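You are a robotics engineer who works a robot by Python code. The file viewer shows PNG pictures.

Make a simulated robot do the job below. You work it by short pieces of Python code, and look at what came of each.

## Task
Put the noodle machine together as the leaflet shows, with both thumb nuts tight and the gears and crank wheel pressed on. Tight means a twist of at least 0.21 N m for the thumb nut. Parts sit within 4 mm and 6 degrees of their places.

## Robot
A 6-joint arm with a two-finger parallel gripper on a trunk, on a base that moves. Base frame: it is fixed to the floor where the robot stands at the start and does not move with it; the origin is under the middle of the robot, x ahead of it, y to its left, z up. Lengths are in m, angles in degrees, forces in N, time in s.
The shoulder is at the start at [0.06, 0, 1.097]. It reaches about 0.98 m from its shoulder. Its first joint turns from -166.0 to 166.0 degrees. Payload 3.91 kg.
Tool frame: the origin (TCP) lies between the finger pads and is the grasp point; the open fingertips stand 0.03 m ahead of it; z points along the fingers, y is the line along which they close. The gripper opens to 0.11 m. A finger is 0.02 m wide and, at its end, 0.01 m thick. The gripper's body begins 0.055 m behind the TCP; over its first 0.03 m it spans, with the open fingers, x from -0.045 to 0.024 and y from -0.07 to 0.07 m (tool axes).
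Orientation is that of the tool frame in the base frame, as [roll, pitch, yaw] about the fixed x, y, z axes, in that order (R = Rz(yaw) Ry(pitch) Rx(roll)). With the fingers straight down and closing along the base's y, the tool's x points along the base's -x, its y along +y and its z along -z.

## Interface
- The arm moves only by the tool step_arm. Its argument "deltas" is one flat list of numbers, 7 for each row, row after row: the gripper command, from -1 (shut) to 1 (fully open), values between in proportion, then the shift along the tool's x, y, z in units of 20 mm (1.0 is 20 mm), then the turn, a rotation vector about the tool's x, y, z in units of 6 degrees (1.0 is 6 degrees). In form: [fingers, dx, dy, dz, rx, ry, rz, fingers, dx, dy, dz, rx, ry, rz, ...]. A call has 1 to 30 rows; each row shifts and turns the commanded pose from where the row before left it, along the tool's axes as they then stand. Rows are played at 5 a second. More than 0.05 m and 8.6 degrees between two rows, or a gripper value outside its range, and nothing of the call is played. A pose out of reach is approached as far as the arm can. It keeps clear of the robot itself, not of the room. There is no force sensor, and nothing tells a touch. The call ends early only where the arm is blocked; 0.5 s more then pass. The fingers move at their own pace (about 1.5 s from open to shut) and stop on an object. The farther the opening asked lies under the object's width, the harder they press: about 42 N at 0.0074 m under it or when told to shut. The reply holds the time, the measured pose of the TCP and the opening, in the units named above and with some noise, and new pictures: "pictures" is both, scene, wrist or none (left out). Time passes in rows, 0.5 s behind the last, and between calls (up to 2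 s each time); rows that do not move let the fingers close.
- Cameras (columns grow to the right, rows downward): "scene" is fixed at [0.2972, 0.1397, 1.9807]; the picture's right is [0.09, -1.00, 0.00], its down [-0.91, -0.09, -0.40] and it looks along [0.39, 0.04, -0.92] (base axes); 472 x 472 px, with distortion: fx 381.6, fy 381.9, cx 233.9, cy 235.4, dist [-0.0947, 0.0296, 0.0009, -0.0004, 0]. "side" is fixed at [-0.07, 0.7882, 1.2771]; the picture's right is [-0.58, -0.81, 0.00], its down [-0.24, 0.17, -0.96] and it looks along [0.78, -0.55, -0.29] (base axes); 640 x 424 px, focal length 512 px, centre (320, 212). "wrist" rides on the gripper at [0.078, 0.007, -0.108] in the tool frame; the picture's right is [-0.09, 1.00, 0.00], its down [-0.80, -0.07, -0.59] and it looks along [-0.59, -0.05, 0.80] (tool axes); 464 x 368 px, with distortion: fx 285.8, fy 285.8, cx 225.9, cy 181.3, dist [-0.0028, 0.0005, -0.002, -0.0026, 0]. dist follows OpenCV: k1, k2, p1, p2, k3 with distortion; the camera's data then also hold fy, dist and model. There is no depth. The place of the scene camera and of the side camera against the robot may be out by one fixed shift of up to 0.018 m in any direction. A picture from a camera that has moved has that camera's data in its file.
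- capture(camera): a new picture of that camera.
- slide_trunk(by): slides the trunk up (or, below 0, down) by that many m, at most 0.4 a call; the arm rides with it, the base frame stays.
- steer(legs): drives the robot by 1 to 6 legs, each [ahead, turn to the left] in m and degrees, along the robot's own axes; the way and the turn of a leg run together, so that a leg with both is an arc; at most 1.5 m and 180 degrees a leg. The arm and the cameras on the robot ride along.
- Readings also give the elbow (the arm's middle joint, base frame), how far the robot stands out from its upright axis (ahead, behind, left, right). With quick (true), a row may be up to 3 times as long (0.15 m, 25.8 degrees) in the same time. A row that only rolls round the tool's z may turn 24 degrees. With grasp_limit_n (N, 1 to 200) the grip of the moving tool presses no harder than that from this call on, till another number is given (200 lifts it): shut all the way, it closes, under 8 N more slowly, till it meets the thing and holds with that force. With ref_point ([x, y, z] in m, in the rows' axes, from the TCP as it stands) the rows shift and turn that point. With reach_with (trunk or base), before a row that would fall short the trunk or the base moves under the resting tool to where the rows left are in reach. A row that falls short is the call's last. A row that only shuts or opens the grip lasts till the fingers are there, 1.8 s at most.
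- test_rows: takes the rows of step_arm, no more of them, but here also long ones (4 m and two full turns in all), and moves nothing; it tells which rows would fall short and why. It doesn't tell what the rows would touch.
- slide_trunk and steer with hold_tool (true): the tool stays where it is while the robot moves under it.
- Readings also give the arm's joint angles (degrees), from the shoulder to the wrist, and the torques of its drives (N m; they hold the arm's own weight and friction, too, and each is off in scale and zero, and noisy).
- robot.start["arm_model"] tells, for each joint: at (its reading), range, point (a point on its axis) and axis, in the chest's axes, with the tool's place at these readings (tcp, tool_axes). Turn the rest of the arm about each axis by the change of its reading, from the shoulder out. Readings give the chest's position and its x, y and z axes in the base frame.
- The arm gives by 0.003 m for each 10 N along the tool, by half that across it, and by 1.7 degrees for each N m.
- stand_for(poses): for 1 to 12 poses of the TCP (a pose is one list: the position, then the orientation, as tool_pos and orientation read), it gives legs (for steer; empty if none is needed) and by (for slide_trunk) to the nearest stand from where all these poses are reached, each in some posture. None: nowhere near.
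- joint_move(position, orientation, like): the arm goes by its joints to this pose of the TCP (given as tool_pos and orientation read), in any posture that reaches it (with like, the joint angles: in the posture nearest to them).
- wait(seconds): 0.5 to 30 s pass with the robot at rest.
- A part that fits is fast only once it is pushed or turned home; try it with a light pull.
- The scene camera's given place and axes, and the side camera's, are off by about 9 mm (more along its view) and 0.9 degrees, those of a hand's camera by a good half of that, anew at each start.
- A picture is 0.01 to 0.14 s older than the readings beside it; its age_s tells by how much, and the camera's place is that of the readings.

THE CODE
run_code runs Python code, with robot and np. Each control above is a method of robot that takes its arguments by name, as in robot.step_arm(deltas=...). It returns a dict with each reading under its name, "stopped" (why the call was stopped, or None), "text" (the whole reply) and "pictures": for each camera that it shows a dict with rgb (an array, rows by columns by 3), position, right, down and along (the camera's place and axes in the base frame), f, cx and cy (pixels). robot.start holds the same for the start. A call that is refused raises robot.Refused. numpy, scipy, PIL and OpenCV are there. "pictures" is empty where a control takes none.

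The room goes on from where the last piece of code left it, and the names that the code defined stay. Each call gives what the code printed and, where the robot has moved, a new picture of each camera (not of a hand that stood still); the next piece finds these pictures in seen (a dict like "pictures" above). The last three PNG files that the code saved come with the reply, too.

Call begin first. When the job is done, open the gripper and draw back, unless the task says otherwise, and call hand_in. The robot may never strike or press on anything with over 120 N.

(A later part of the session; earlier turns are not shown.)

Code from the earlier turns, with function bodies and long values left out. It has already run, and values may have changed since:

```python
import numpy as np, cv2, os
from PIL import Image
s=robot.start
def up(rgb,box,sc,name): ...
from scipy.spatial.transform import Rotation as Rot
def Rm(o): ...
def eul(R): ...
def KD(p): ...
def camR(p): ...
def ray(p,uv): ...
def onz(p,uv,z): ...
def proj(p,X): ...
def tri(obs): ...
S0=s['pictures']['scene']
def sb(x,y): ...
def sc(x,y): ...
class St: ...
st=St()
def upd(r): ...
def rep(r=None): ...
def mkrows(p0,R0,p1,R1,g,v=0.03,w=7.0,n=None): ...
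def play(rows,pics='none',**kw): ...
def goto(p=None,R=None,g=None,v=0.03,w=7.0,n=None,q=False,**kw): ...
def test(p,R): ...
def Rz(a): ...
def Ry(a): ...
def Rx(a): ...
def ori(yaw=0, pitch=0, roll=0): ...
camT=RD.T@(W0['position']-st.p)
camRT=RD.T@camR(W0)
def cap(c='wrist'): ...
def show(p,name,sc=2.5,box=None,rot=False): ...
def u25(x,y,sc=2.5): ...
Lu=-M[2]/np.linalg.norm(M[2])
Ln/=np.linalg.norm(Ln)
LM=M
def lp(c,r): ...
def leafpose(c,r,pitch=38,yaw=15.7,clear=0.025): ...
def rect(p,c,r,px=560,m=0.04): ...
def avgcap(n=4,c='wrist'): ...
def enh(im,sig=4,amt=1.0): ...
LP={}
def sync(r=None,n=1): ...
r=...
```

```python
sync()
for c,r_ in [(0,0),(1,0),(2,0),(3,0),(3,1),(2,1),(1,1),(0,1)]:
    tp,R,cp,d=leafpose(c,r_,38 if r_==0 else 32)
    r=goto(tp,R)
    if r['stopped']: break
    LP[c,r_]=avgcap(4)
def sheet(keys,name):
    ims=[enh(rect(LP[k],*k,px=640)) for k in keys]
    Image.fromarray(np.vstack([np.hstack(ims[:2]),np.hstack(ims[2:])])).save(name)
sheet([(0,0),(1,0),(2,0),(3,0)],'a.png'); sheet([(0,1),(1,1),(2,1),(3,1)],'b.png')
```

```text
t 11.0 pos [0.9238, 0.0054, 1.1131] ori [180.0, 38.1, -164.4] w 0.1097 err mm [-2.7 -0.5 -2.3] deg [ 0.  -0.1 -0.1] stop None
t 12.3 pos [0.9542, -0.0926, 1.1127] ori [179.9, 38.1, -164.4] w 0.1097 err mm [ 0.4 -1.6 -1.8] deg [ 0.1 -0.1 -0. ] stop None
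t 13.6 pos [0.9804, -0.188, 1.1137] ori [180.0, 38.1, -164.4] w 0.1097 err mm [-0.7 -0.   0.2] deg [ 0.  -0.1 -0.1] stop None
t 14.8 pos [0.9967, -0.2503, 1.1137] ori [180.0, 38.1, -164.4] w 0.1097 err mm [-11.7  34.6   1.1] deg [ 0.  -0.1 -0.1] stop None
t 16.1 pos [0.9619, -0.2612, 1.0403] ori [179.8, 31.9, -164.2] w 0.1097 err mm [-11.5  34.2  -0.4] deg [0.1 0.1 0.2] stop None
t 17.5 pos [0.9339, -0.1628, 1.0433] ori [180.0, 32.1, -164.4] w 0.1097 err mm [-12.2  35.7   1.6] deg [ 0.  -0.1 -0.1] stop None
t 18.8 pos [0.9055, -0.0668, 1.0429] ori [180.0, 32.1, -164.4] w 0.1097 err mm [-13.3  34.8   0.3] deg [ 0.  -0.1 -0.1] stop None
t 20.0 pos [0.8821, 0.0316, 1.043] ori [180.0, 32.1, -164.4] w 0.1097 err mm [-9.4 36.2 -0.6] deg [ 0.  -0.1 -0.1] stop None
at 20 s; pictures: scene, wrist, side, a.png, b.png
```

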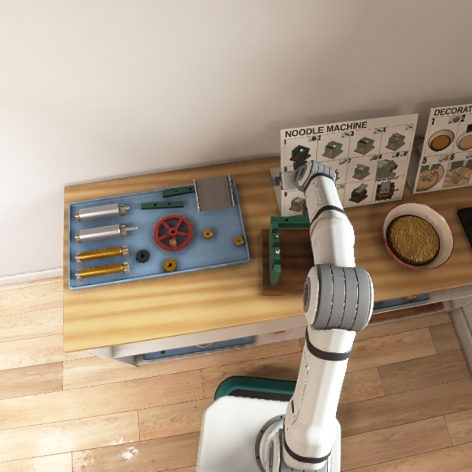

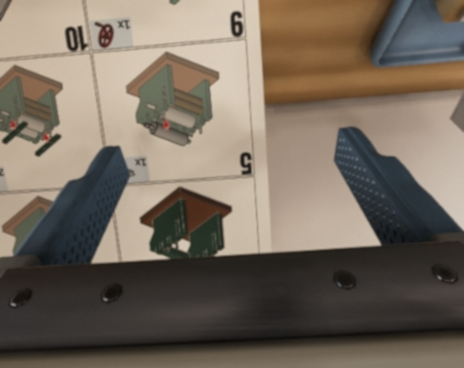

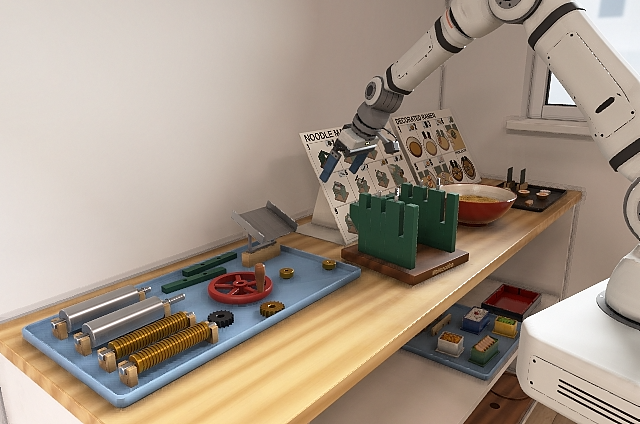

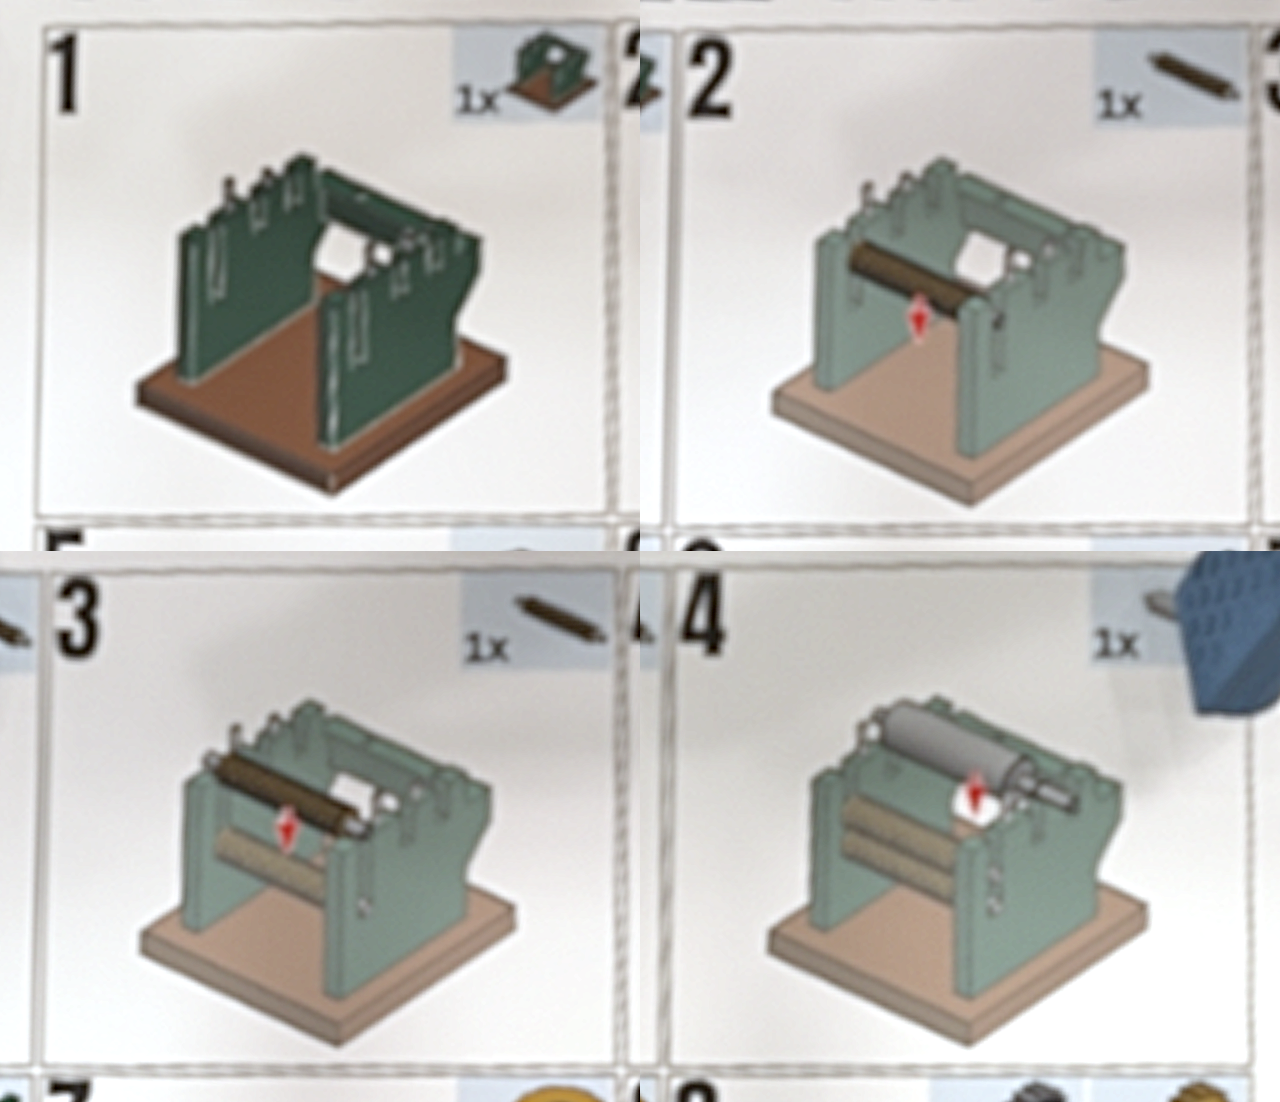

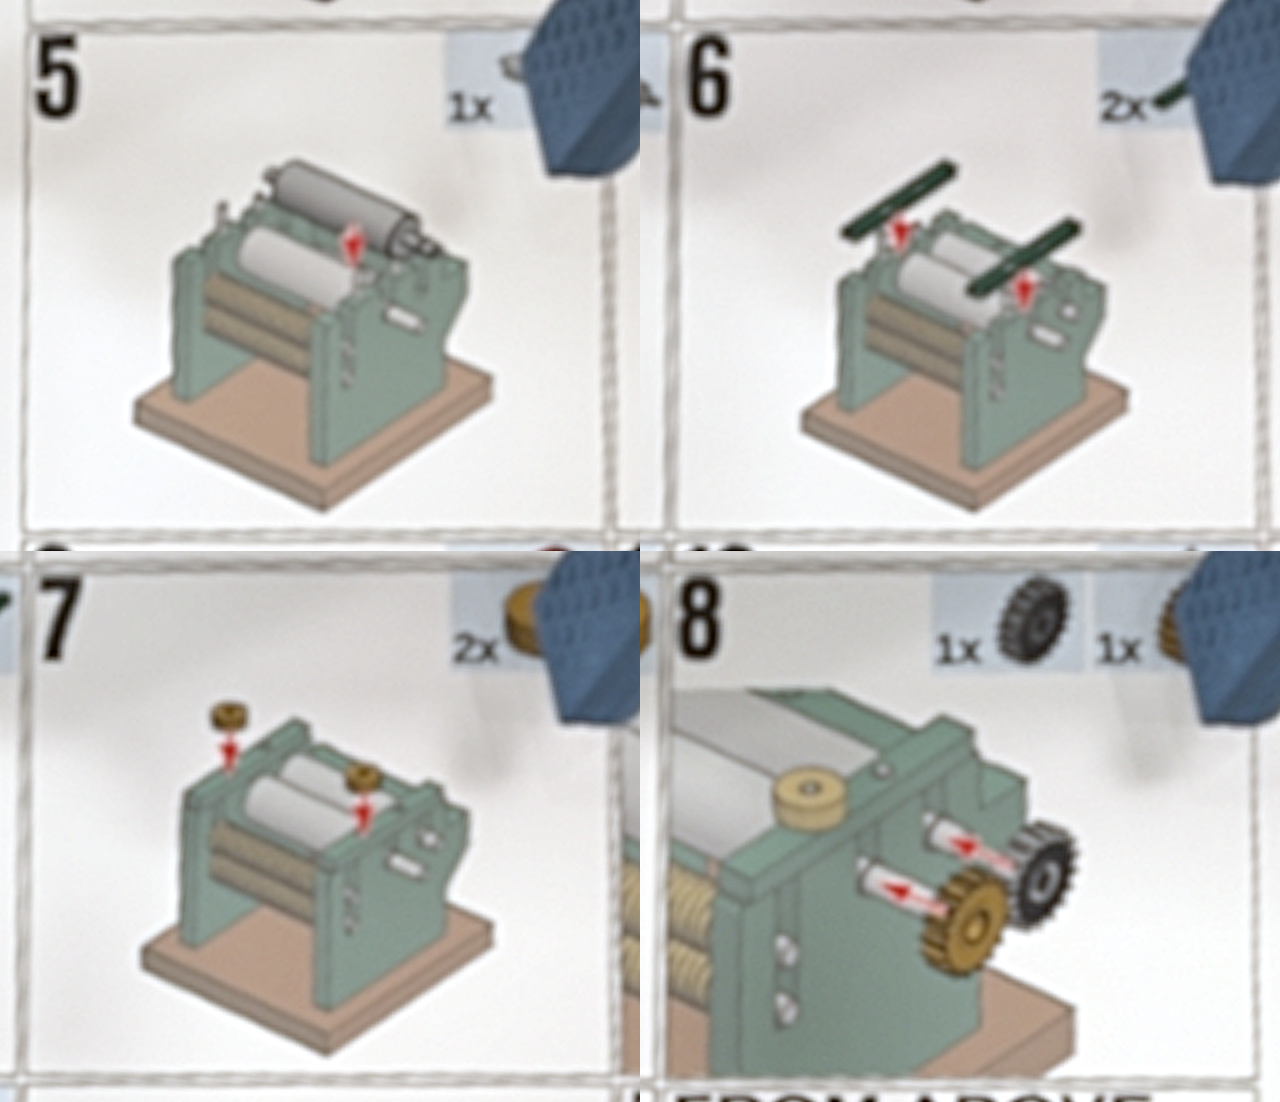

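```python
r=goto(n=2); print(r['text']); sync()
def play(rows,pics='none',**kw):
    for i in range(0,len(rows),30):
        ch=rows[i:i+30]
        r=robot.step_arm(deltas=[float(x) for row in ch for x in row],pictures=pics if i+30>=len(rows) else 'none',**kw)
        for row in ch:
            st.p=st.p+st.R@np.array(row[1:4])*0.02; st.R=st.R@Rot.from_rotvec(np.radians(np.array(row[4:7])*6)).as_matrix(); st.g=row[0]
        upd(r)
        if r['stopped'] or 'short' in r['text'] or np.linalg.norm(st.mp-st.p)>0.015:
            print('PROBLEM',r['stopped'],'aim',st.p); print(r['text']); sync(r); raise RuntimeError('move failed')
    return r
goto(st.p+[-0.02,0,0.02],ori(15.7,15))
for c,r_,pt in [(0,2,12),(1,2,15),(2,2,22),(3,2,25)]:
    tp,R,cp,d=leafpose(c,r_,pt)
    if c==0: tp=tp+0.02*Lu+0.0*Ln
    r=goto(tp,R)
    LP[c,r_]=avgcap(4)
sheet([(0,2),(1,2),(2,2),(3,2)],'a.png')
```

```text
t 20.4 pos [0.8822, 0.0314, 1.043] ori [180.0, 32.1, -164.4] w 0.1097 err mm [-9.3 36.  -0.6] deg [ 0.  -0.1 -0.1] stop None
t: 20.4
tool_pos: [0.8822, 0.0314, 1.043]
orientation: [180.0, 32.1, -164.4]
width: 0.1097
joint angles: [-0.2, 37.1, 0.0, 87.3, 18.8, 25.7, -30.2]
joint torques: [0.24, -22.57, 0.22, -8.19, 0.15, -0.48, -0.01]
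elbow: [0.4472, 0.001, 1.3937]
joints allow a turn about the tool's z of: [200.0, -140.0]
trunk travel left (down, up): [-0.522, 0.088]
robot x, y, heading: [0.1196, -0.0015, 0.1]
stands out: [0.803, 0.26, 0.263, 0.263]
chest position: [0.1189, 0.0, 1.0984]
chest axes: [[1.0, 0.0003, -0.0002], [-0.0003, 1.0, 0.0], [0.0002, 0.0, 1.0]]
t 21.4 pos [0.8588, 0.0301, 1.0624] ori [-179.8, 15.1, -164.2] w 0.1097 err mm [-3.4 -1.3 -0.6] deg [-0.2 -0.1  0. ] stop None
t 22.5 pos [0.8711, -0.0109, 1.0043] ori [-179.8, 11.9, -164.2] w 0.1097 err mm [-3.1 -1.1 -0.8] deg [-0.2  0.   0.1] stop None
t 23.8 pos [0.8888, -0.1116, 0.9821] ori [-179.7, 14.9, -164.0] w 0.1097 err mm [-2.  -1.7 -0.1] deg [-0.3  0.   0.2] stop None
t 25.0 pos [0.9098, -0.2132, 0.9743] ori [-179.7, 21.8, -164.0] w 0.1097 err mm [-2.1 -4.5 -1.1] deg [-0.3  0.1  0.2] stop None
t 26.3 pos [0.9351, -0.3099, 0.9726] ori [-179.7, 25.0, -164.3] w 0.1097 err mm [-2.  -3.7  0.9] deg [-0.3 -0.1 -0.1] stop None
at 26 s; pictures: scene, wrist, side, a.png
```

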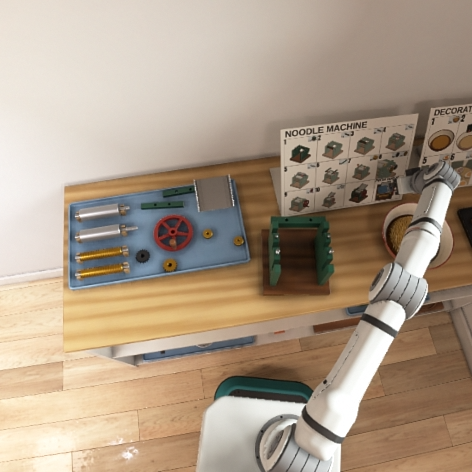

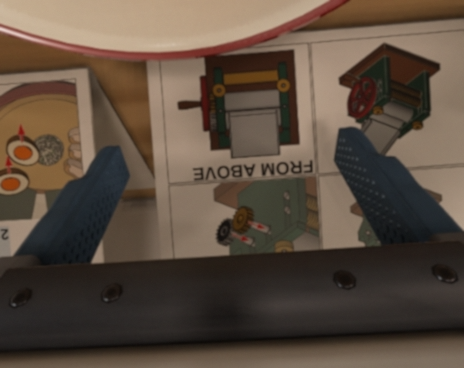

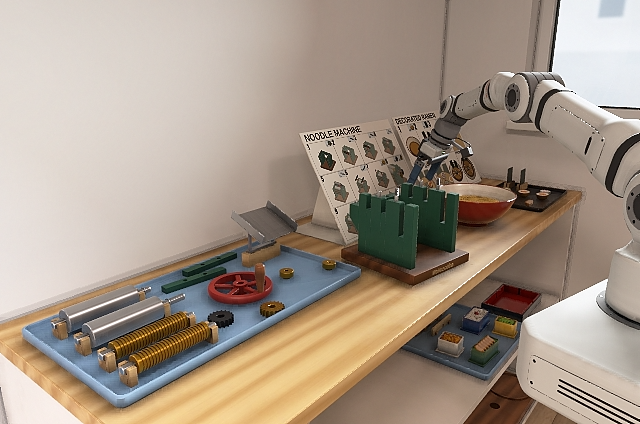

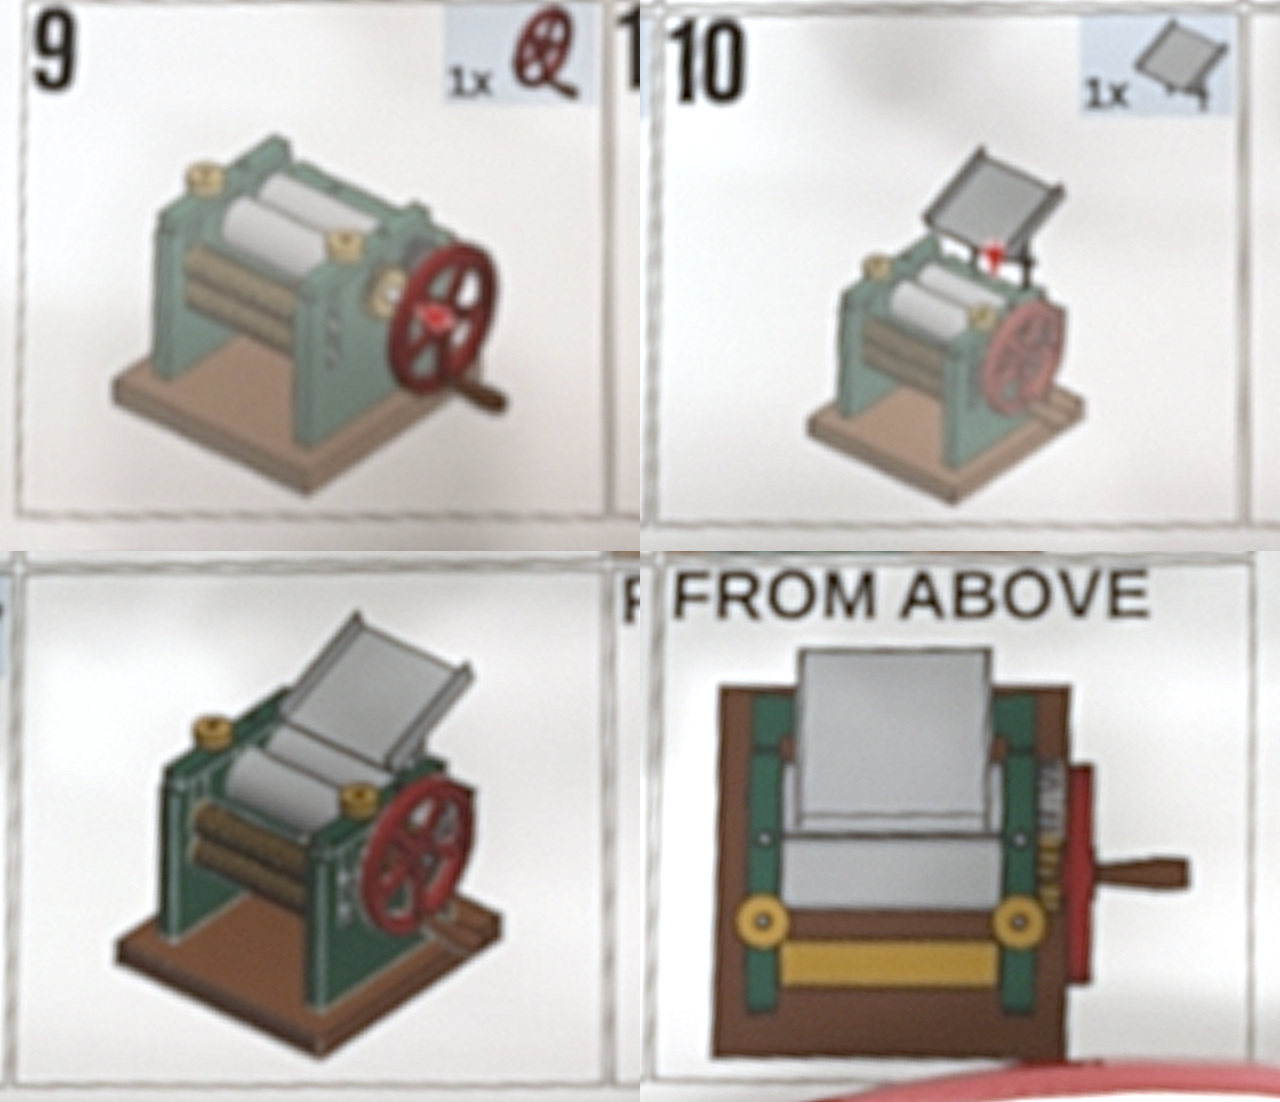

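```python
r=goto(st.p+[-0.06,0,0.13]); r=goto([0.58,0.0,1.2],ori(10,0))
AM=s['arm_model']; Aat=np.array(AM['at']);Apt=np.array(AM['point']);Aax=np.array(AM['axis']);Arng=np.array(AM['range'])
def fk(q,chest=None,all=False):
    R=np.eye(3);t=np.zeros(3);pts=[]
    for i in range(7):
        pts.append(R@Apt[i]+t)
        if i==2: continue
        a=Aax[i]/np.linalg.norm(Aax[i]); Ri=Rot.from_rotvec(a*np.radians(q[i]-Aat[i])).as_matrix()
        t=R@(Apt[i]-Ri@Apt[i])+t; R=R@Ri
    p=R@np.array(AM['tcp'])+t; Rt=R@np.array(AM['tool_axes']).T
    if chest is None: chest=curchest()
    cp,cR=chest
    if all: return cR@p+cp,cR@Rt,np.array([cR@x+cp for x in pts])
    return cR@p+cp,cR@Rt
def curchest(): return np.array(st.last['chest position']),np.array(st.last['chest axes']).T
from scipy.optimize import least_squares
IDX=[0,1,3,4,5,6]
def ik(p,R,q0=None,chest=None):
    q0=np.array(st.last['joint angles'] if q0 is None else q0,float)
    def f(x):
        q=q0.copy();q[IDX]=x;a,b=fk(q,chest); return np.r_[(a-p)*1000,np.degrees(Rot.from_matrix(b@R.T).as_rotvec())*3]
    lo,hi=Arng[IDX,0],Arng[IDX,1]
    o=least_squares(f,np.clip(q0[IDX],lo+.1,hi-.1),bounds=(lo,hi)); q=q0.copy();q[IDX]=o.x
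    return q,np.linalg.norm(o.fun)
print(fk(st.last['joint angles']),st.last['tool_pos'],st.last['joint angles'])
print('rollers',[onz(S0,uv,0.855) for uv in[(99,211),(99,233),(100,254),(101,270)]], 'caps',onz(S0,(162,205),0.84),onz(S0,(180,191),0.84),'tray',onz(S0,(214,194),0.92))
for bx,by,h,z in [(0.14,0.27,14.4,1.097),(0.15,0.22,14.4,1.097)]:
    ch=(np.array([bx,by,z]),Rz(h)); print('base',bx,by)
    for nm,p,R in [('far roller',[0.84,0.64,0.87],ori(104)),('far roller',[0.84,0.64,0.87],ori(-76)),('cap',[0.91,0.39,0.85],ori(-76)),('feed',[0.89,0.27,0.93],ori(14)),('feedplace',[0.80,0,1.08],ori(6)),('rear roller',[0.77,-0.01,0.98],ori(-84,0,0)),('gear h',[0.76,-0.12,0.97],ori(96,90)),('gear45',[0.76,-0.12,0.97],ori(96,45))]:
        print(nm,*ik(np.array(p),R,[0,40,0,70,0,70,0],ch))
```

```text
t 27.7 pos [0.875, -0.3076, 1.1022] ori [-179.7, 25.0, -164.3] w 0.1097 err mm [-2.1 -1.4  0.5] deg [-0.3 -0.1 -0.1] stop None
t 31.1 pos [0.5778, -0.0025, 1.1996] ori [-179.7, 0.0, -170.2] w 0.1097 err mm [-2.2 -2.5 -0.4] deg [-0.3 -0.1 -0.2] stop None
(array([ 0.5779, -0.0028,  1.1991]), array([[-0.9853, -0.1711, -0.0003],
       [-0.1711,  0.9852, -0.0065],
       [ 0.0014, -0.0063, -1.    ]])) [0.5778, -0.0025, 1.1996] [0.2, 0.2, 0.0, 110.3, -0.4, 69.5, -9.9]
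rollers [array([0.8282, 0.6424, 0.855 ]), array([0.7492, 0.6234, 0.855 ]), array([0.6779, 0.6031, 0.855 ]), array([0.6257, 0.5877, 0.855 ])] caps [0.8769 0.4383 0.84  ] [0.9363 0.3855 0.84  ] tray [0.8904 0.2586 0.92  ]
base 0.14 0.27
far roller [-14.5509  68.6134   0.      48.1458   0.0097  63.2439 -75.0536] 1.1417197218927099e-13
far roller [-14.5514  68.6076   0.      48.158    0.0097  63.2374 104.947 ] 3.4817798961914054e-13
cap [ 5.9997 67.5085  0.     53.8493  0.0076 58.6453 84.3963] 8.746503750839409e-13
feed [ 15.6312  56.171    0.      64.0295   0.0064  59.8025 -15.2345] 2.5654665113131494e-11
feedplace [ 39.7235  43.3574   0.      64.4309   0.0042  72.2136 -31.3248] 2.5573532982882804e-13
rear roller [41.6709 45.3096  0.     77.1327  0.0038 57.5595 56.7269] 4.0037353204553394e-13
gear h [  63.4117   81.6528    0.       31.5585   64.9505  115.     -124.1276] 78.34958517836816
gear45 [  58.2602   82.5221    0.       11.9639   31.6765  115.     -132.6227] 16.21803048942485
base 0.15 0.22
far roller [-18.2622  72.9113   0.      39.0929   0.01    67.9987 -71.3415] 2.60212560527584e-13
far roller [-18.2629  72.9038   0.      39.1086   0.01    67.9904 108.6591] 3.677020636639645e-13
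cap [ 1.9377 67.3599  0.     54.1681  0.008  58.4752 88.458 ] 2.357254258816252e-12
feed [ 11.4515  54.6992   0.      67.0348   0.0069  58.269  -11.0553] 2.529541203827042e-13
feedplace [ 36.0401  38.5781   0.      73.0588   0.0044  68.3652 -27.6418] 1.6478782844870667e-11
rear roller [37.9429 41.2356  0.     84.9667  0.0041 53.7997 60.4545] 1.0897004205371976e-12
gear h [  60.7359   76.6479    0.       42.8859   60.9105  115.     -130.8529] 60.05240470112483
gear45 [  55.7427   71.3195    0.       36.0656   29.9958  106.5585 -137.5711] 4.048389520078728e-13
at 31 s; pictures: scene, wrist, side
```

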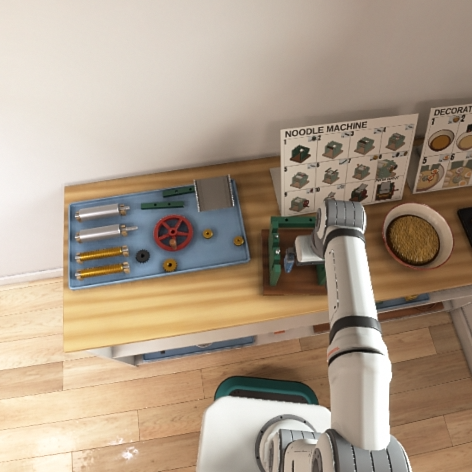

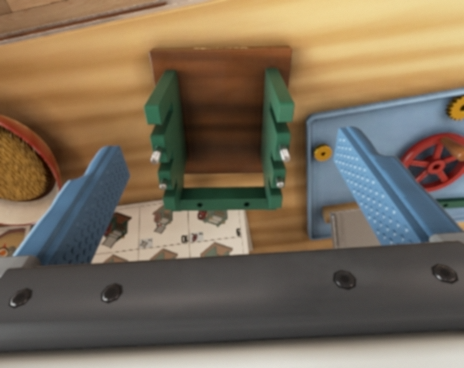

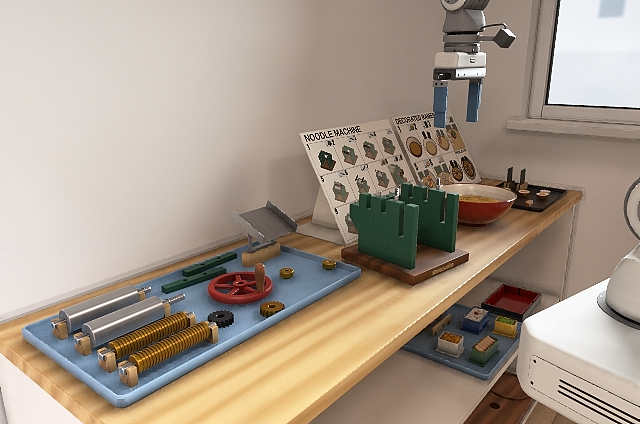

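```python
r=robot.steer(legs=[[-0.08,0],[0,85],[0.227,0],[0,-70.6]],hold_tool=True); print(r['text']); upd(r); sync(r)
```

```text
t: 60.3
tool_pos: [0.5748, -0.0113, 1.1998]
orientation: [-179.7, -0.3, -171.0]
width: 0.1097
joint angles: [41.4, 15.7, 0.0, 90.8, -0.4, 73.5, -35.6]
joint torques: [-0.23, -15.78, 0.19, -8.44, -0.1, 0.09, 0.07]
elbow: [0.2505, 0.1538, 1.4746]
trunk travel left (down, up): [-0.524, 0.086]
robot x, y, heading: [0.0591, 0.2017, 14.9]
stands out: [0.498, 0.26, 0.263, 0.409]
chest position: [0.0617, 0.205, 1.0991]
chest axes: [[0.9675, 0.253, -0.0002], [-0.253, 0.9675, 0.0001], [0.0002, 0.0, 1.0]]
at 60 s; pictures: scene, wrist, side
```

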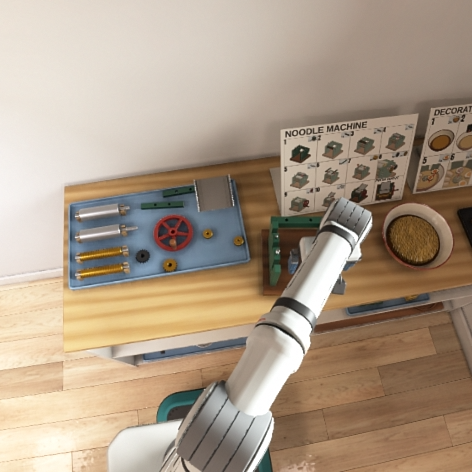

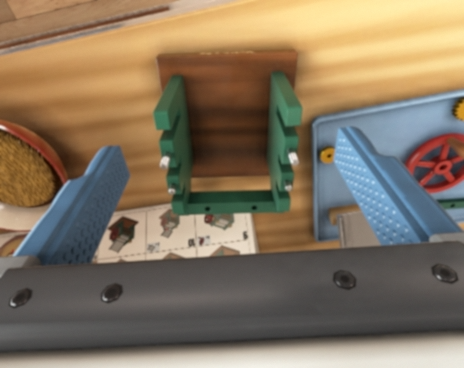

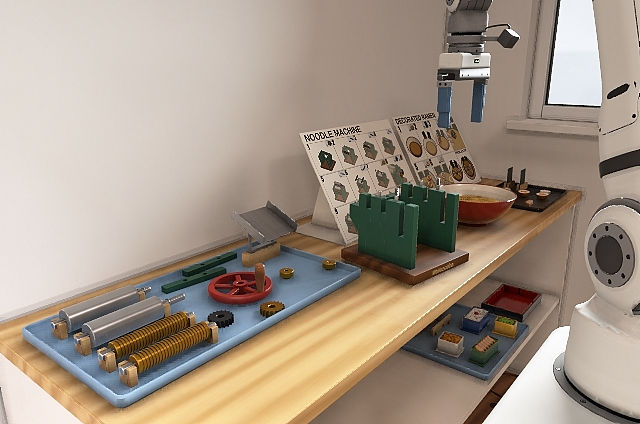

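```python
r=robot.steer(legs=[[0.10,0]],hold_tool=True); print(r['text']); upd(r); sync(r)
def mv(p=None,R=None,g=None,v=0.03,w=7.0,n=None,fine=0,q=False,**kw):
    """move; then up to `fine` closed-loop corrections"""
    p=st.p.copy() if p is None else np.array(p,float); R=st.R.copy() if R is None else R
    r=goto(p,R,g,v,w,n,q=True,**kw)
    for i in range(fine):
        e=p-st.mp; er=Rot.from_matrix(R@st.mR.T).as_rotvec()
        if np.linalg.norm(e)<0.0004 and np.degrees(np.linalg.norm(er))<0.2: break
        # shift the book-keeping by the seen error, then go to the aim again
        st.p=st.mp.copy(); st.R=st.mR.copy()
        r=goto(p,R,n=2,q=True)
    if not q: rep(r)
    return r
mv([0.60,0.0,1.17],ori(6,0))
for i in range(4): mv(fine=1)
```

```text
t: 62.9
tool_pos: [0.5767, -0.011, 1.2004]
orientation: [-179.7, -0.3, -171.0]
width: 0.1097
joint angles: [50.0, 5.9, 0.0, 103.6, -0.4, 70.5, -44.2]
joint torques: [-0.22, -12.63, 0.05, -8.51, -0.16, 0.07, 0.06]
elbow: [0.2812, 0.1988, 1.4923]
trunk travel left (down, up): [-0.524, 0.086]
robot x, y, heading: [0.1615, 0.232, 14.5]
stands out: [0.398, 0.26, 0.263, 0.409]
chest position: [0.1592, 0.2299, 1.0988]
chest axes: [[0.9674, 0.2531, 0.0002], [-0.2531, 0.9674, 0.0001], [-0.0001, -0.0001, 1.0]]
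t 63.7 pos [0.5987, 0.0023, 1.1701] ori [179.8, 0.1, -174.1] w 0.1097 err mm [-1.3  2.3  0.1] deg [ 0.2 -0.1 -0.1] stop None
t 64.8 pos [0.5992, -0.0026, 1.1699] ori [-179.7, -0.2, -174.1] w 0.1097 err mm [-0.8 -2.6 -0.1] deg [-0.3  0.2 -0.1] stop None
t 65.7 pos [0.6005, 0.0005, 1.1697] ori [179.9, 0.1, -173.5] w 0.1097 err mm [ 0.5  0.5 -0.3] deg [ 0.1 -0.1  0.5] stop None
t 66.8 pos [0.6007, 0.0007, 1.1702] ori [179.8, -0.4, -174.0] w 0.1097 err mm [0.7 0.7 0.2] deg [ 0.2  0.4 -0. ] stop None
t 67.6 pos [0.5989, -0.0014, 1.1694] ori [-179.7, 0.2, -174.2] w 0.1097 err mm [-1.1 -1.4 -0.6] deg [-0.3 -0.2 -0.2] stop None
at 68 s; pictures: scene, wrist, side
```

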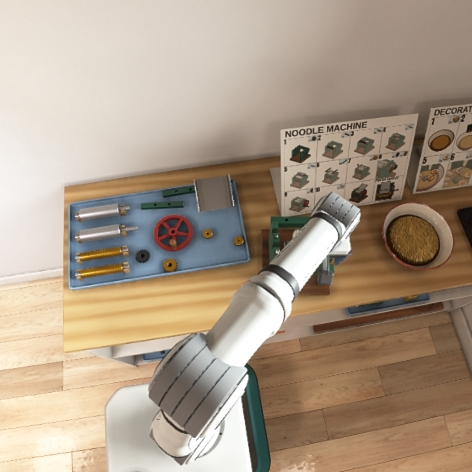

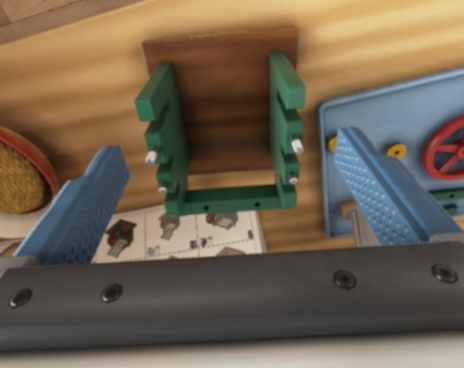

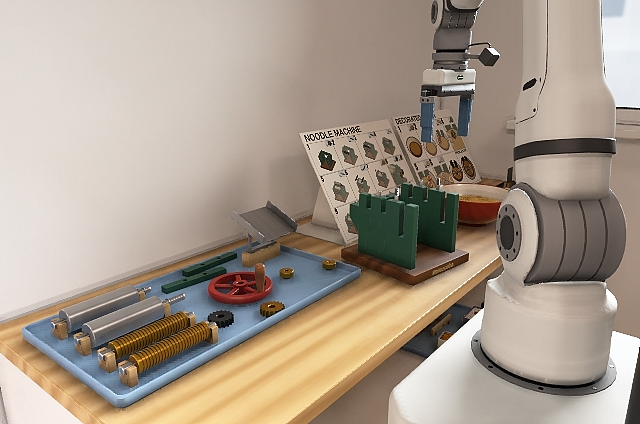

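```python
p0=st.p.copy()
for d in [0,0,0,1,2,3,4,5,5,4,3,2,1,0,-1,-2,-2,-2]:
    r=goto(p0+[0,d*0.001,0],n=1,q=True); print(d,np.round((st.mp-p0)*1000,1),r['orientation'],r['joint angles'],r['t'])
r=robot.wait(seconds=2); upd(r); print(np.round((st.mp-p0)*1000,1),r['orientation'])
```

```text
0 [-1.  -1.4 -0.7] [-179.7, 0.2, -174.2] [47.3, 8.9, 0.0, 104.7, -0.1, 66.1, -38.5] 67.9
0 [-1.  -1.5 -0.8] [-179.7, 0.2, -174.2] [47.3, 8.9, 0.0, 104.7, -0.1, 66.1, -38.5] 68.2
0 [-1.  -1.5 -0.8] [-179.7, 0.2, -174.2] [47.3, 8.9, 0.0, 104.7, -0.1, 66.1, -38.5] 68.5
1 [-1.  -1.5 -0.8] [-179.7, 0.2, -174.2] [47.3, 8.9, 0.0, 104.7, -0.1, 66.1, -38.5] 68.8
2 [-0.4  0.4  0.7] [-179.7, 0.2, -174.2] [47.2, 8.7, 0.0, 104.8, -0.1, 66.2, -38.3] 69.4
3 [ 0.1  2.7 -0.1] [-179.7, 0.2, -174.2] [47.0, 8.7, 0.0, 104.9, -0.1, 66.1, -38.2] 69.9
4 [1.5 3.1 0.5] [-179.7, 0.2, -174.2] [46.9, 8.6, 0.0, 105.0, -0.1, 66.1, -38.1] 70.5
5 [-0.5  5.3 -0.5] [-179.7, 0.2, -174.2] [46.8, 8.5, 0.0, 105.2, -0.1, 66.0, -38.0] 70.9
5 [-0.4  5.2 -0.4] [-179.7, 0.2, -174.2] [46.8, 8.5, 0.0, 105.2, -0.1, 66.0, -38.0] 71.2
4 [ 0.5  1.5 -0.6] [-179.7, 0.2, -174.2] [46.9, 8.6, 0.0, 105.0, -0.1, 66.0, -38.1] 71.7
3 [-1.3  2.   0.3] [-179.7, 0.2, -174.2] [47.1, 8.6, 0.0, 105.0, -0.1, 66.1, -38.3] 72.2
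2 [-0.6  1.   0.7] [-179.7, 0.2, -174.2] [47.2, 8.7, 0.0, 104.9, -0.1, 66.1, -38.4] 72.7
1 [-0.5 -0.5 -1.2] [-179.7, 0.2, -174.2] [47.3, 8.8, 0.0, 104.9, -0.1, 66.0, -38.5] 73.2
0 [-1.3 -0.6 -1. ] [-179.7, 0.2, -174.2] [47.4, 8.9, 0.0, 104.8, -0.1, 66.0, -38.6] 73.7
-1 [-0.1 -2.  -1.1] [-179.7, 0.2, -174.2] [47.5, 9.0, 0.0, 104.6, -0.1, 66.1, -38.6] 74.1
-2 [-0.4 -3.9  0.6] [-179.7, 0.2, -174.2] [47.5, 9.1, 0.0, 104.5, -0.1, 66.1, -38.7] 74.7
-2 [-0.4 -3.8  0.7] [-179.7, 0.2, -174.2] [47.6, 9.1, 0.0, 104.5, -0.1, 66.1, -38.7] 74.9
-2 [-0.4 -3.8  0.7] [-179.7, 0.2, -174.2] [47.5, 9.1, 0.0, 104.5, -0.1, 66.1, -38.7] 75.2
[-0.4 -3.8  0.7] [-179.7, 0.2, -174.2]
at 77 s; pictures: scene, wrist, side
```

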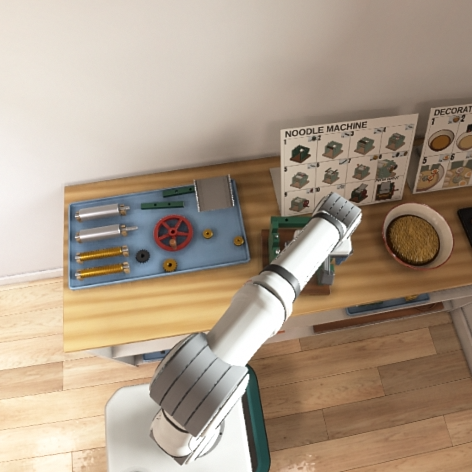

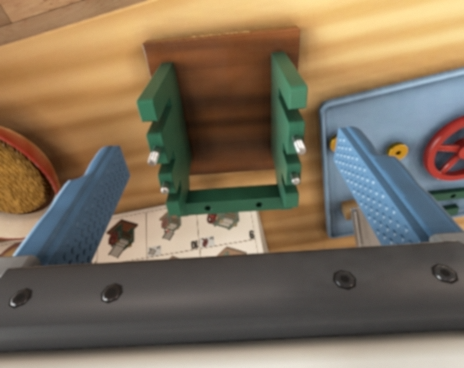

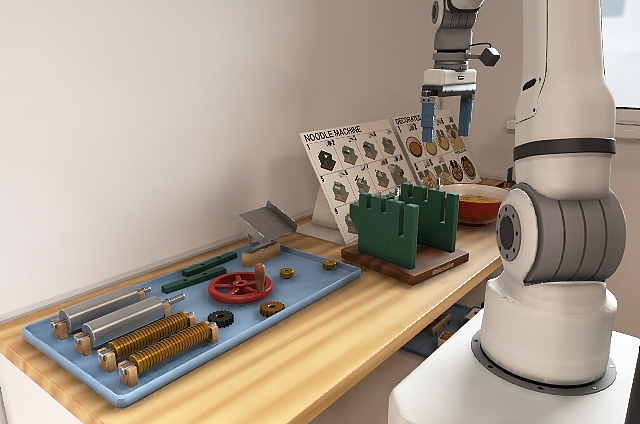

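```python
LOG=[]
def logit(): LOG.append(dict(cp=st.p.copy(),cR=st.R.copy(),mp=st.mp.copy(),mR=st.mR.copy(),q=np.array(st.last['joint angles']),tq=np.array(st.last['joint torques']),ch=curchest()))
def lookpose(T,yaw,pitch=0,dist=0.24,row=110,roll=0,col=231):
    R=ori(yaw,pitch,roll); d=R@camRT@np.array([(col-225.9)/285.8,(row-181.3)/285.8,1]); d/=np.linalg.norm(d)
    return np.array(T)-d*dist-R@camT,R
V=[]
def view(tp,R,n=2,**kw):
    r=goto(tp,R,**kw); logit(); p=avgcap(n); p['li']=len(LOG)-1; V.append(p); return p
T=np.array([0.74,0.39,0.84])
goto([0.62,0.2,1.15],ori(10)); logit()
for yaw,pitch,dist in [(14,0,0.3),(60,-10,0.27),(104,0,0.3),(150,-10,0.29),(104,-20,0.26),(14,-20,0.26),(-30,0,0.29),(-76,-15,0.29),(-120,-10,0.3),(-76,5,0.31)]:
    tp,R=lookpose(T,yaw,pitch,dist); q,e=ik(tp,R); print(yaw,tp,round(e,2))
    if e<0.1 and tp[2]>0.965: view(tp,R)
def mont(ps,name,cols=3,sc=1):
    ims=[np.asarray(p['rgb']).astype(np.uint8)[:270] for p in ps]
    while len(ims)%cols: ims.append(ims[0]*0)
    im=np.vstack([np.hstack(ims[i:i+cols]) for i in range(0,len(ims),cols)])
    Image.fromarray(cv2.resize(im,None,fx=sc,fy=sc,interpolation=cv2.INTER_CUBIC)).save(name)
mont(V,'a.png')
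```

```text
t 79.1 pos [0.6204, 0.1999, 1.1487] ori [-179.7, 0.3, -170.5] w 0.1097 err mm [ 0.4 -0.1 -1.3] deg [-0.2 -0.3 -0.5] stop None
14 [0.7048 0.3797 1.0096] 0.0
t 81.3 pos [0.7088, 0.3769, 1.0068] ori [-179.8, 0.1, -166.6] w 0.1097 err mm [ 4.  -2.8 -2.8] deg [-0.2 -0.1 -0.6] stop None
60 [0.7416 0.3888 0.9841] 0.0
t 83.1 pos [0.7445, 0.3866, 0.9797] ori [-179.9, -9.9, -120.2] w 0.1097 err mm [ 2.9 -2.2 -4.4] deg [ 0.  -0.1 -0.2] stop None
104 [0.7503 0.3548 1.0096] 0.0
t 84.9 pos [0.7527, 0.3526, 1.0072] ori [-179.6, -0.5, -76.3] w 0.1097 err mm [ 2.4 -2.2 -2.4] deg [-0.4 -0.5 -0.3] stop None
150 [0.7447 0.3892 1.0037] 0.0
t 86.8 pos [0.7471, 0.3862, 1.0009] ori [179.8, -10.3, -30.2] w 0.1097 err mm [ 2.4 -3.  -2.8] deg [-0.3 -0.2 -0.2] stop None
104 [0.736 0.415 0.972] 0.0
t 88.7 pos [0.7404, 0.412, 0.9693] ori [-179.9, -20.3, -76.4] w 0.1097 err mm [ 4.4 -3.  -2.7] deg [-0.3 -0.2 -0.4] stop None
14 [0.765 0.394 0.972] 0.0
t 91.8 pos [0.7686, 0.3914, 0.9703] ori [-179.9, -19.7, -166.7] w 0.1097 err mm [ 3.6 -2.6 -1.7] deg [-0.  -0.3 -0.7] stop None
-30 [0.7108 0.405  1.0004] 0.0
t 93.7 pos [0.7141, 0.4038, 0.9974] ori [-179.9, 0.4, 149.1] w 0.1097 err mm [ 3.3 -1.2 -3. ] deg [-0.3 -0.3 -0.9] stop None
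-76 [0.7408 0.3801 1.0034] 0.0
t 95.6 pos [0.7441, 0.3763, 1.0008] ori [179.9, -15.0, 103.3] w 0.1097 err mm [ 3.3 -3.8 -2.6] deg [ 0.  -0.1 -0.7] stop None
-120 [0.7421 0.3965 1.0134] 0.0
t 97.5 pos [0.746, 0.3944, 1.0112] ori [179.7, -10.0, 59.3] w 0.1097 err mm [ 3.9 -2.1 -2.2] deg [-0.1 -0.3 -0.8] stop None
-76 [0.7253 0.4439 1.0147] 0.0
t 99.3 pos [0.7293, 0.4413, 1.0113] ori [179.8, 5.1, 103.7] w 0.1097 err mm [ 4.  -2.6 -3.4] deg [-0.  -0.2 -0.3] stop None
at 99 s; pictures: scene, wrist, side, a.png
```

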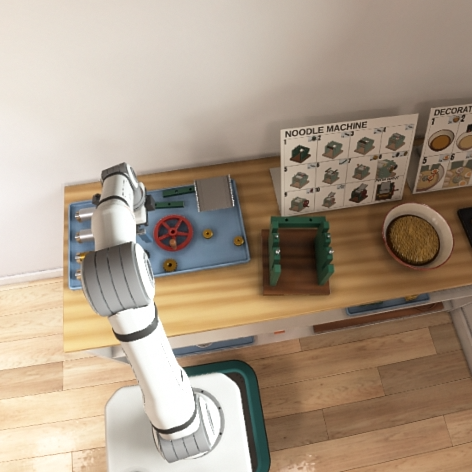

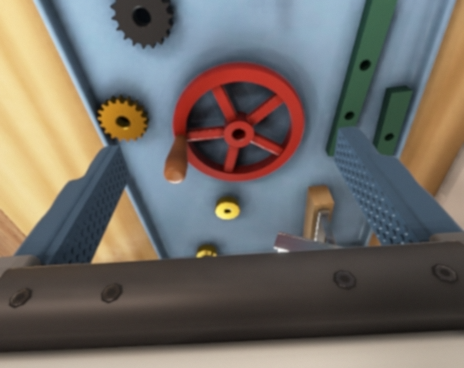

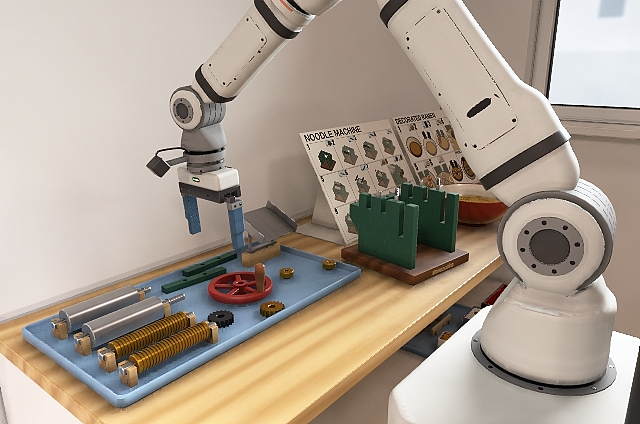

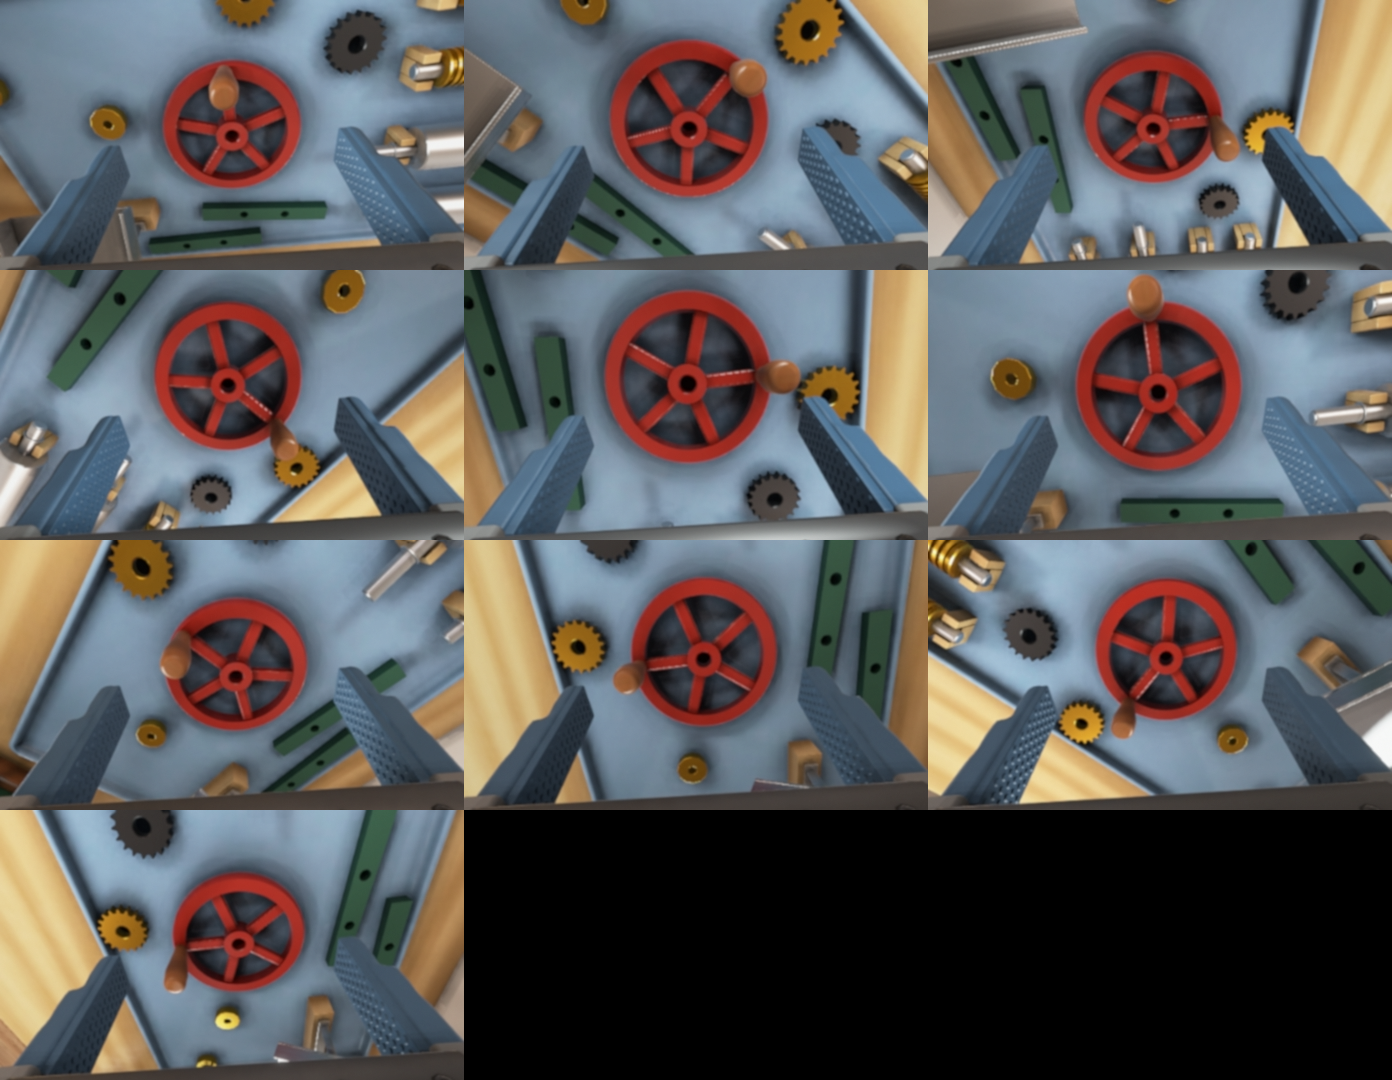

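```python
def fitT(L):
    c=np.mean([l['cp'] for l in L],0)
    def f(x):
        Rw=Rot.from_rotvec(x[:3]).as_matrix(); o=[]
        for l in L:
            o+=list((Rw@(l['cp']-c)+c+x[3:]-l['mp'])/0.0008); o+=list(np.degrees(Rot.from_matrix(Rw@l['cR']@l['mR'].T).as_rotvec())/0.2)
        return np.array(o)
    o=least_squares(f,np.zeros(6)); Rw=Rot.from_rotvec(o.x[:3]).as_matrix(); t=c+o.x[3:]-Rw@c
    res=o.fun.reshape(-1,6); print('rot',np.degrees(o.x[:3]),'shift',o.x[3:]*1000,'rms mm',res[:,:3].std(0)*0.8,'deg',res[:,3:].std(0)*0.2)
    return Rw,t
Rw,tw=fitT(LOG)
for p in V:
    l=LOG[p['li']]; Rt=camR(p)@camRT.T; pt=p['position']-Rt@camT
    fp,fR=fk(l['q'],l['ch'])
    cp_=Rw@l['cp']+tw; cR_=Rw@l['cR']
    dg=lambda A,B: np.round(np.degrees(Rot.from_matrix(A@B.T).as_rotvec()),2)
    print('cam-meas',np.round((pt-l['mp'])*1e3,1),dg(Rt,l['mR']),'| cam-cmd',np.round((pt-cp_)*1e3,1),dg(Rt,cR_),'| fk-cmd',np.round((fp-cp_)*1e3,1),dg(fR,cR_))
```

```text
rot [-0.2025 -0.237  -0.5246] shift [ 3.1534 -2.3304 -2.6719] rms mm [0.5507 0.6593 0.7301] deg [0.141  0.1149 0.2314]
cam-meas [ 0.6  0.  -0.1] [ 0.21 -0.06 -0.01] | cam-cmd [ 1.4 -0.6 -0.2] [ 0.25  0.03 -0.09] | fk-cmd [ 0.4 -1.3 -0.2] [ 0.05 -0.01 -0.11]
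cam-meas [-0.9 -0.2  1.4] [ 0.03  0.07 -0.16] | cam-cmd [-1.4  0.1 -0.4] [0.27 0.17 0.18] | fk-cmd [-0.3 -0.2 -1. ] [0.04 0.04 0.18]
cam-meas [-0.8 -0.3  3.2] [0.09 0.12 0.06] | cam-cmd [-1.3  0.   3.3] [-0.09 -0.15  0.28] | fk-cmd [-1.1 -0.4  0.6] [-0.16 -0.25  0.28]
cam-meas [-0.9  1.3  0.3] [-0.12  0.14 -0.01] | cam-cmd [-1.8  0.9  0.2] [-0.23  0.22  0.28] | fk-cmd [-0.5  0.2  1.1] [-0.12  0.05  0.37]
cam-meas [-2.5 -0.6  1.2] [ 0.04  0.28 -0.19] | cam-cmd [-1.8 -1.1  1.3] [-0.03  0.35 -0.03] | fk-cmd [0.5 0.1 0.3] [-0.09  0.1   0.25]
cam-meas [-0.1 -0.1  0.1] [ 0.16  0.23 -0.  ] | cam-cmd [0.  0.2 1. ] [ 0.34  0.15 -0.14] | fk-cmd [ 0.8 -0.2  0.5] [ 0.19  0.04 -0.08]
cam-meas [ 1.  -1.2  2.2] [ 0.14 -0.11  0.16] | cam-cmd [ 0.9 -0.1  2. ] [ 0.06 -0.16 -0.22] | fk-cmd [-0.3  1.7  0.3] [ 0.04 -0.01 -0.21]
cam-meas [0.7 0.2 2. ] [-0.1  -0.23 -0.02] | cam-cmd [ 0.8 -1.1  2. ] [ 0.12 -0.09 -0.22] | fk-cmd [ 0.  -0.7  1.4] [ 0.24  0.23 -0.25]
cam-meas [-1.1 -1.1  0.6] [-0.15  0.02 -0.07] | cam-cmd [-0.5 -0.7  1. ] [-0.1 -0.  -0.3] | fk-cmd [-0.4 -0.  -0.1] [ 0.01  0.08 -0.22]
cam-meas [0.  0.  2.1] [ 0.04 -0.07  0.1 ] | cam-cmd [ 0.3 -0.3  1.6] [ 0.19 -0.05  0.34] | fk-cmd [0.2 0.8 0.9] [0.2  0.06 0.31]
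at 99 s; pictures: none, as the robot has not moved
```

```python
def applyT(Rw,t,L):
    st.p=Rw@st.p+t; st.R=Rw@st.R
    for l in L: l['cp']=Rw@l['cp']+t; l['cR']=Rw@l['cR']
applyT(Rw,tw,LOG)
camT0=np.array([0.078,0.007,-0.108])
# nominal rotation: mean over views
camRT0=Rot.from_matrix([LOG[p['li']]['mR'].T@camR(p) for p in V]).mean().as_matrix()
print(camRT0, np.mean([LOG[p['li']]['mR'].T@(p['position']-LOG[p['li']]['mp']) for p in V],0))
def toolpose(p):
    l=LOG[p['li']]; Rc=camR(p)@camRT0.T; pc=p['position']-Rc@camT0; fp,fR=fk(l['q'],l['ch'])
    R=Rot.from_matrix([Rc,l['mR'],fR,l['cR']]).mean(weights=[1,1,2,1]).as_matrix()
    return 0.12*pc+0.25*l['mp']+0.43*l['cp']+0.2*fp,R
HE=dict(t=camT0.copy(),R=camRT0.copy())
def cam(p,pose=None):
    tp,R=pose or p.get('pose') or toolpose(p); M=R@HE['R']
    q=dict(p); q.update(position=tp+R@HE['t'],right=M[:,0],down=M[:,1],along=M[:,2]); return q
def m2(i,x,y): return (x-464*(i%3),y-270*(i//3))
init={'hub':[(0,232,134),(2,1153,128),(7,703,659)],'gb':[(0,355,43),(3,210,497),(8,1030,635)],'gy':[(1,810,31),(6,141,567),(8,1081,723)],
'c1a':[(0,244,213),(3,119,298),(7,826,640)],'c1b':[(0,284,213),(3,86,344),(7,835,579)],'c2b':[(0,229,237),(4,489,369),(7,875,667)],'c2a':[(0,188,241),(4,468,303)],
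'n1':[(0,107,123),(3,344,291),(7,692,769)]}
P={}
for k,o in init.items():
    P[k],e=tri([(cam(V[i]),m2(i,x,y)) for i,x,y in o]); print(k,P[k],np.round(e,4))
def patch(p,c,ex,ey,hw,hh,res):
    u,v=np.meshgrid(np.arange(-hw,hw+res/2,res),np.arange(-hh,hh+res/2,res))
    X=np.array(c)+u.reshape(-1,1)*np.array(ex)+v.reshape(-1,1)*np.array(ey)
    uv=proj(p,X).reshape(*u.shape,2).astype(np.float32)
    return cv2.remap(np.asarray(p['rgb']).astype(np.uint8),uv[...,0],uv[...,1],cv2.INTER_CUBIC)
rows=[np.hstack([patch(cam(p),P[k],[0,-1,0],[-1,0,0],0.015,0.015,0.00025) for p in V]) for k in P]
Image.fromarray(np.vstack(rows)).save('a.png')
```

```text
[[-0.0876 -0.8014 -0.5917]
 [ 0.9962 -0.0707 -0.0518]
 [-0.0003 -0.594   0.8045]] [ 0.0774  0.007  -0.109 ]
hub [0.75   0.3872 0.8803] [0.0014 0.001  0.002 ]
gb [0.6622 0.4702 0.8723] [0.0014 0.001  0.0017]
gy [0.6431 0.3807 0.8772] [0.0013 0.0002 0.0015]
c1a [0.8504 0.4172 0.8739] [0.0016 0.0012 0.0019]
c1b [0.8419 0.4621 0.8757] [0.0013 0.0013 0.0019]
c2b [0.9038 0.404  0.8667] [0.0061 0.0018 0.0043]
c2a [0.9261 0.357  0.8567] [0.0008 0.0008]
n1 [0.757  0.2759 0.8774] [0.0005 0.0017 0.0019]
at 99 s; pictures: a.png
```

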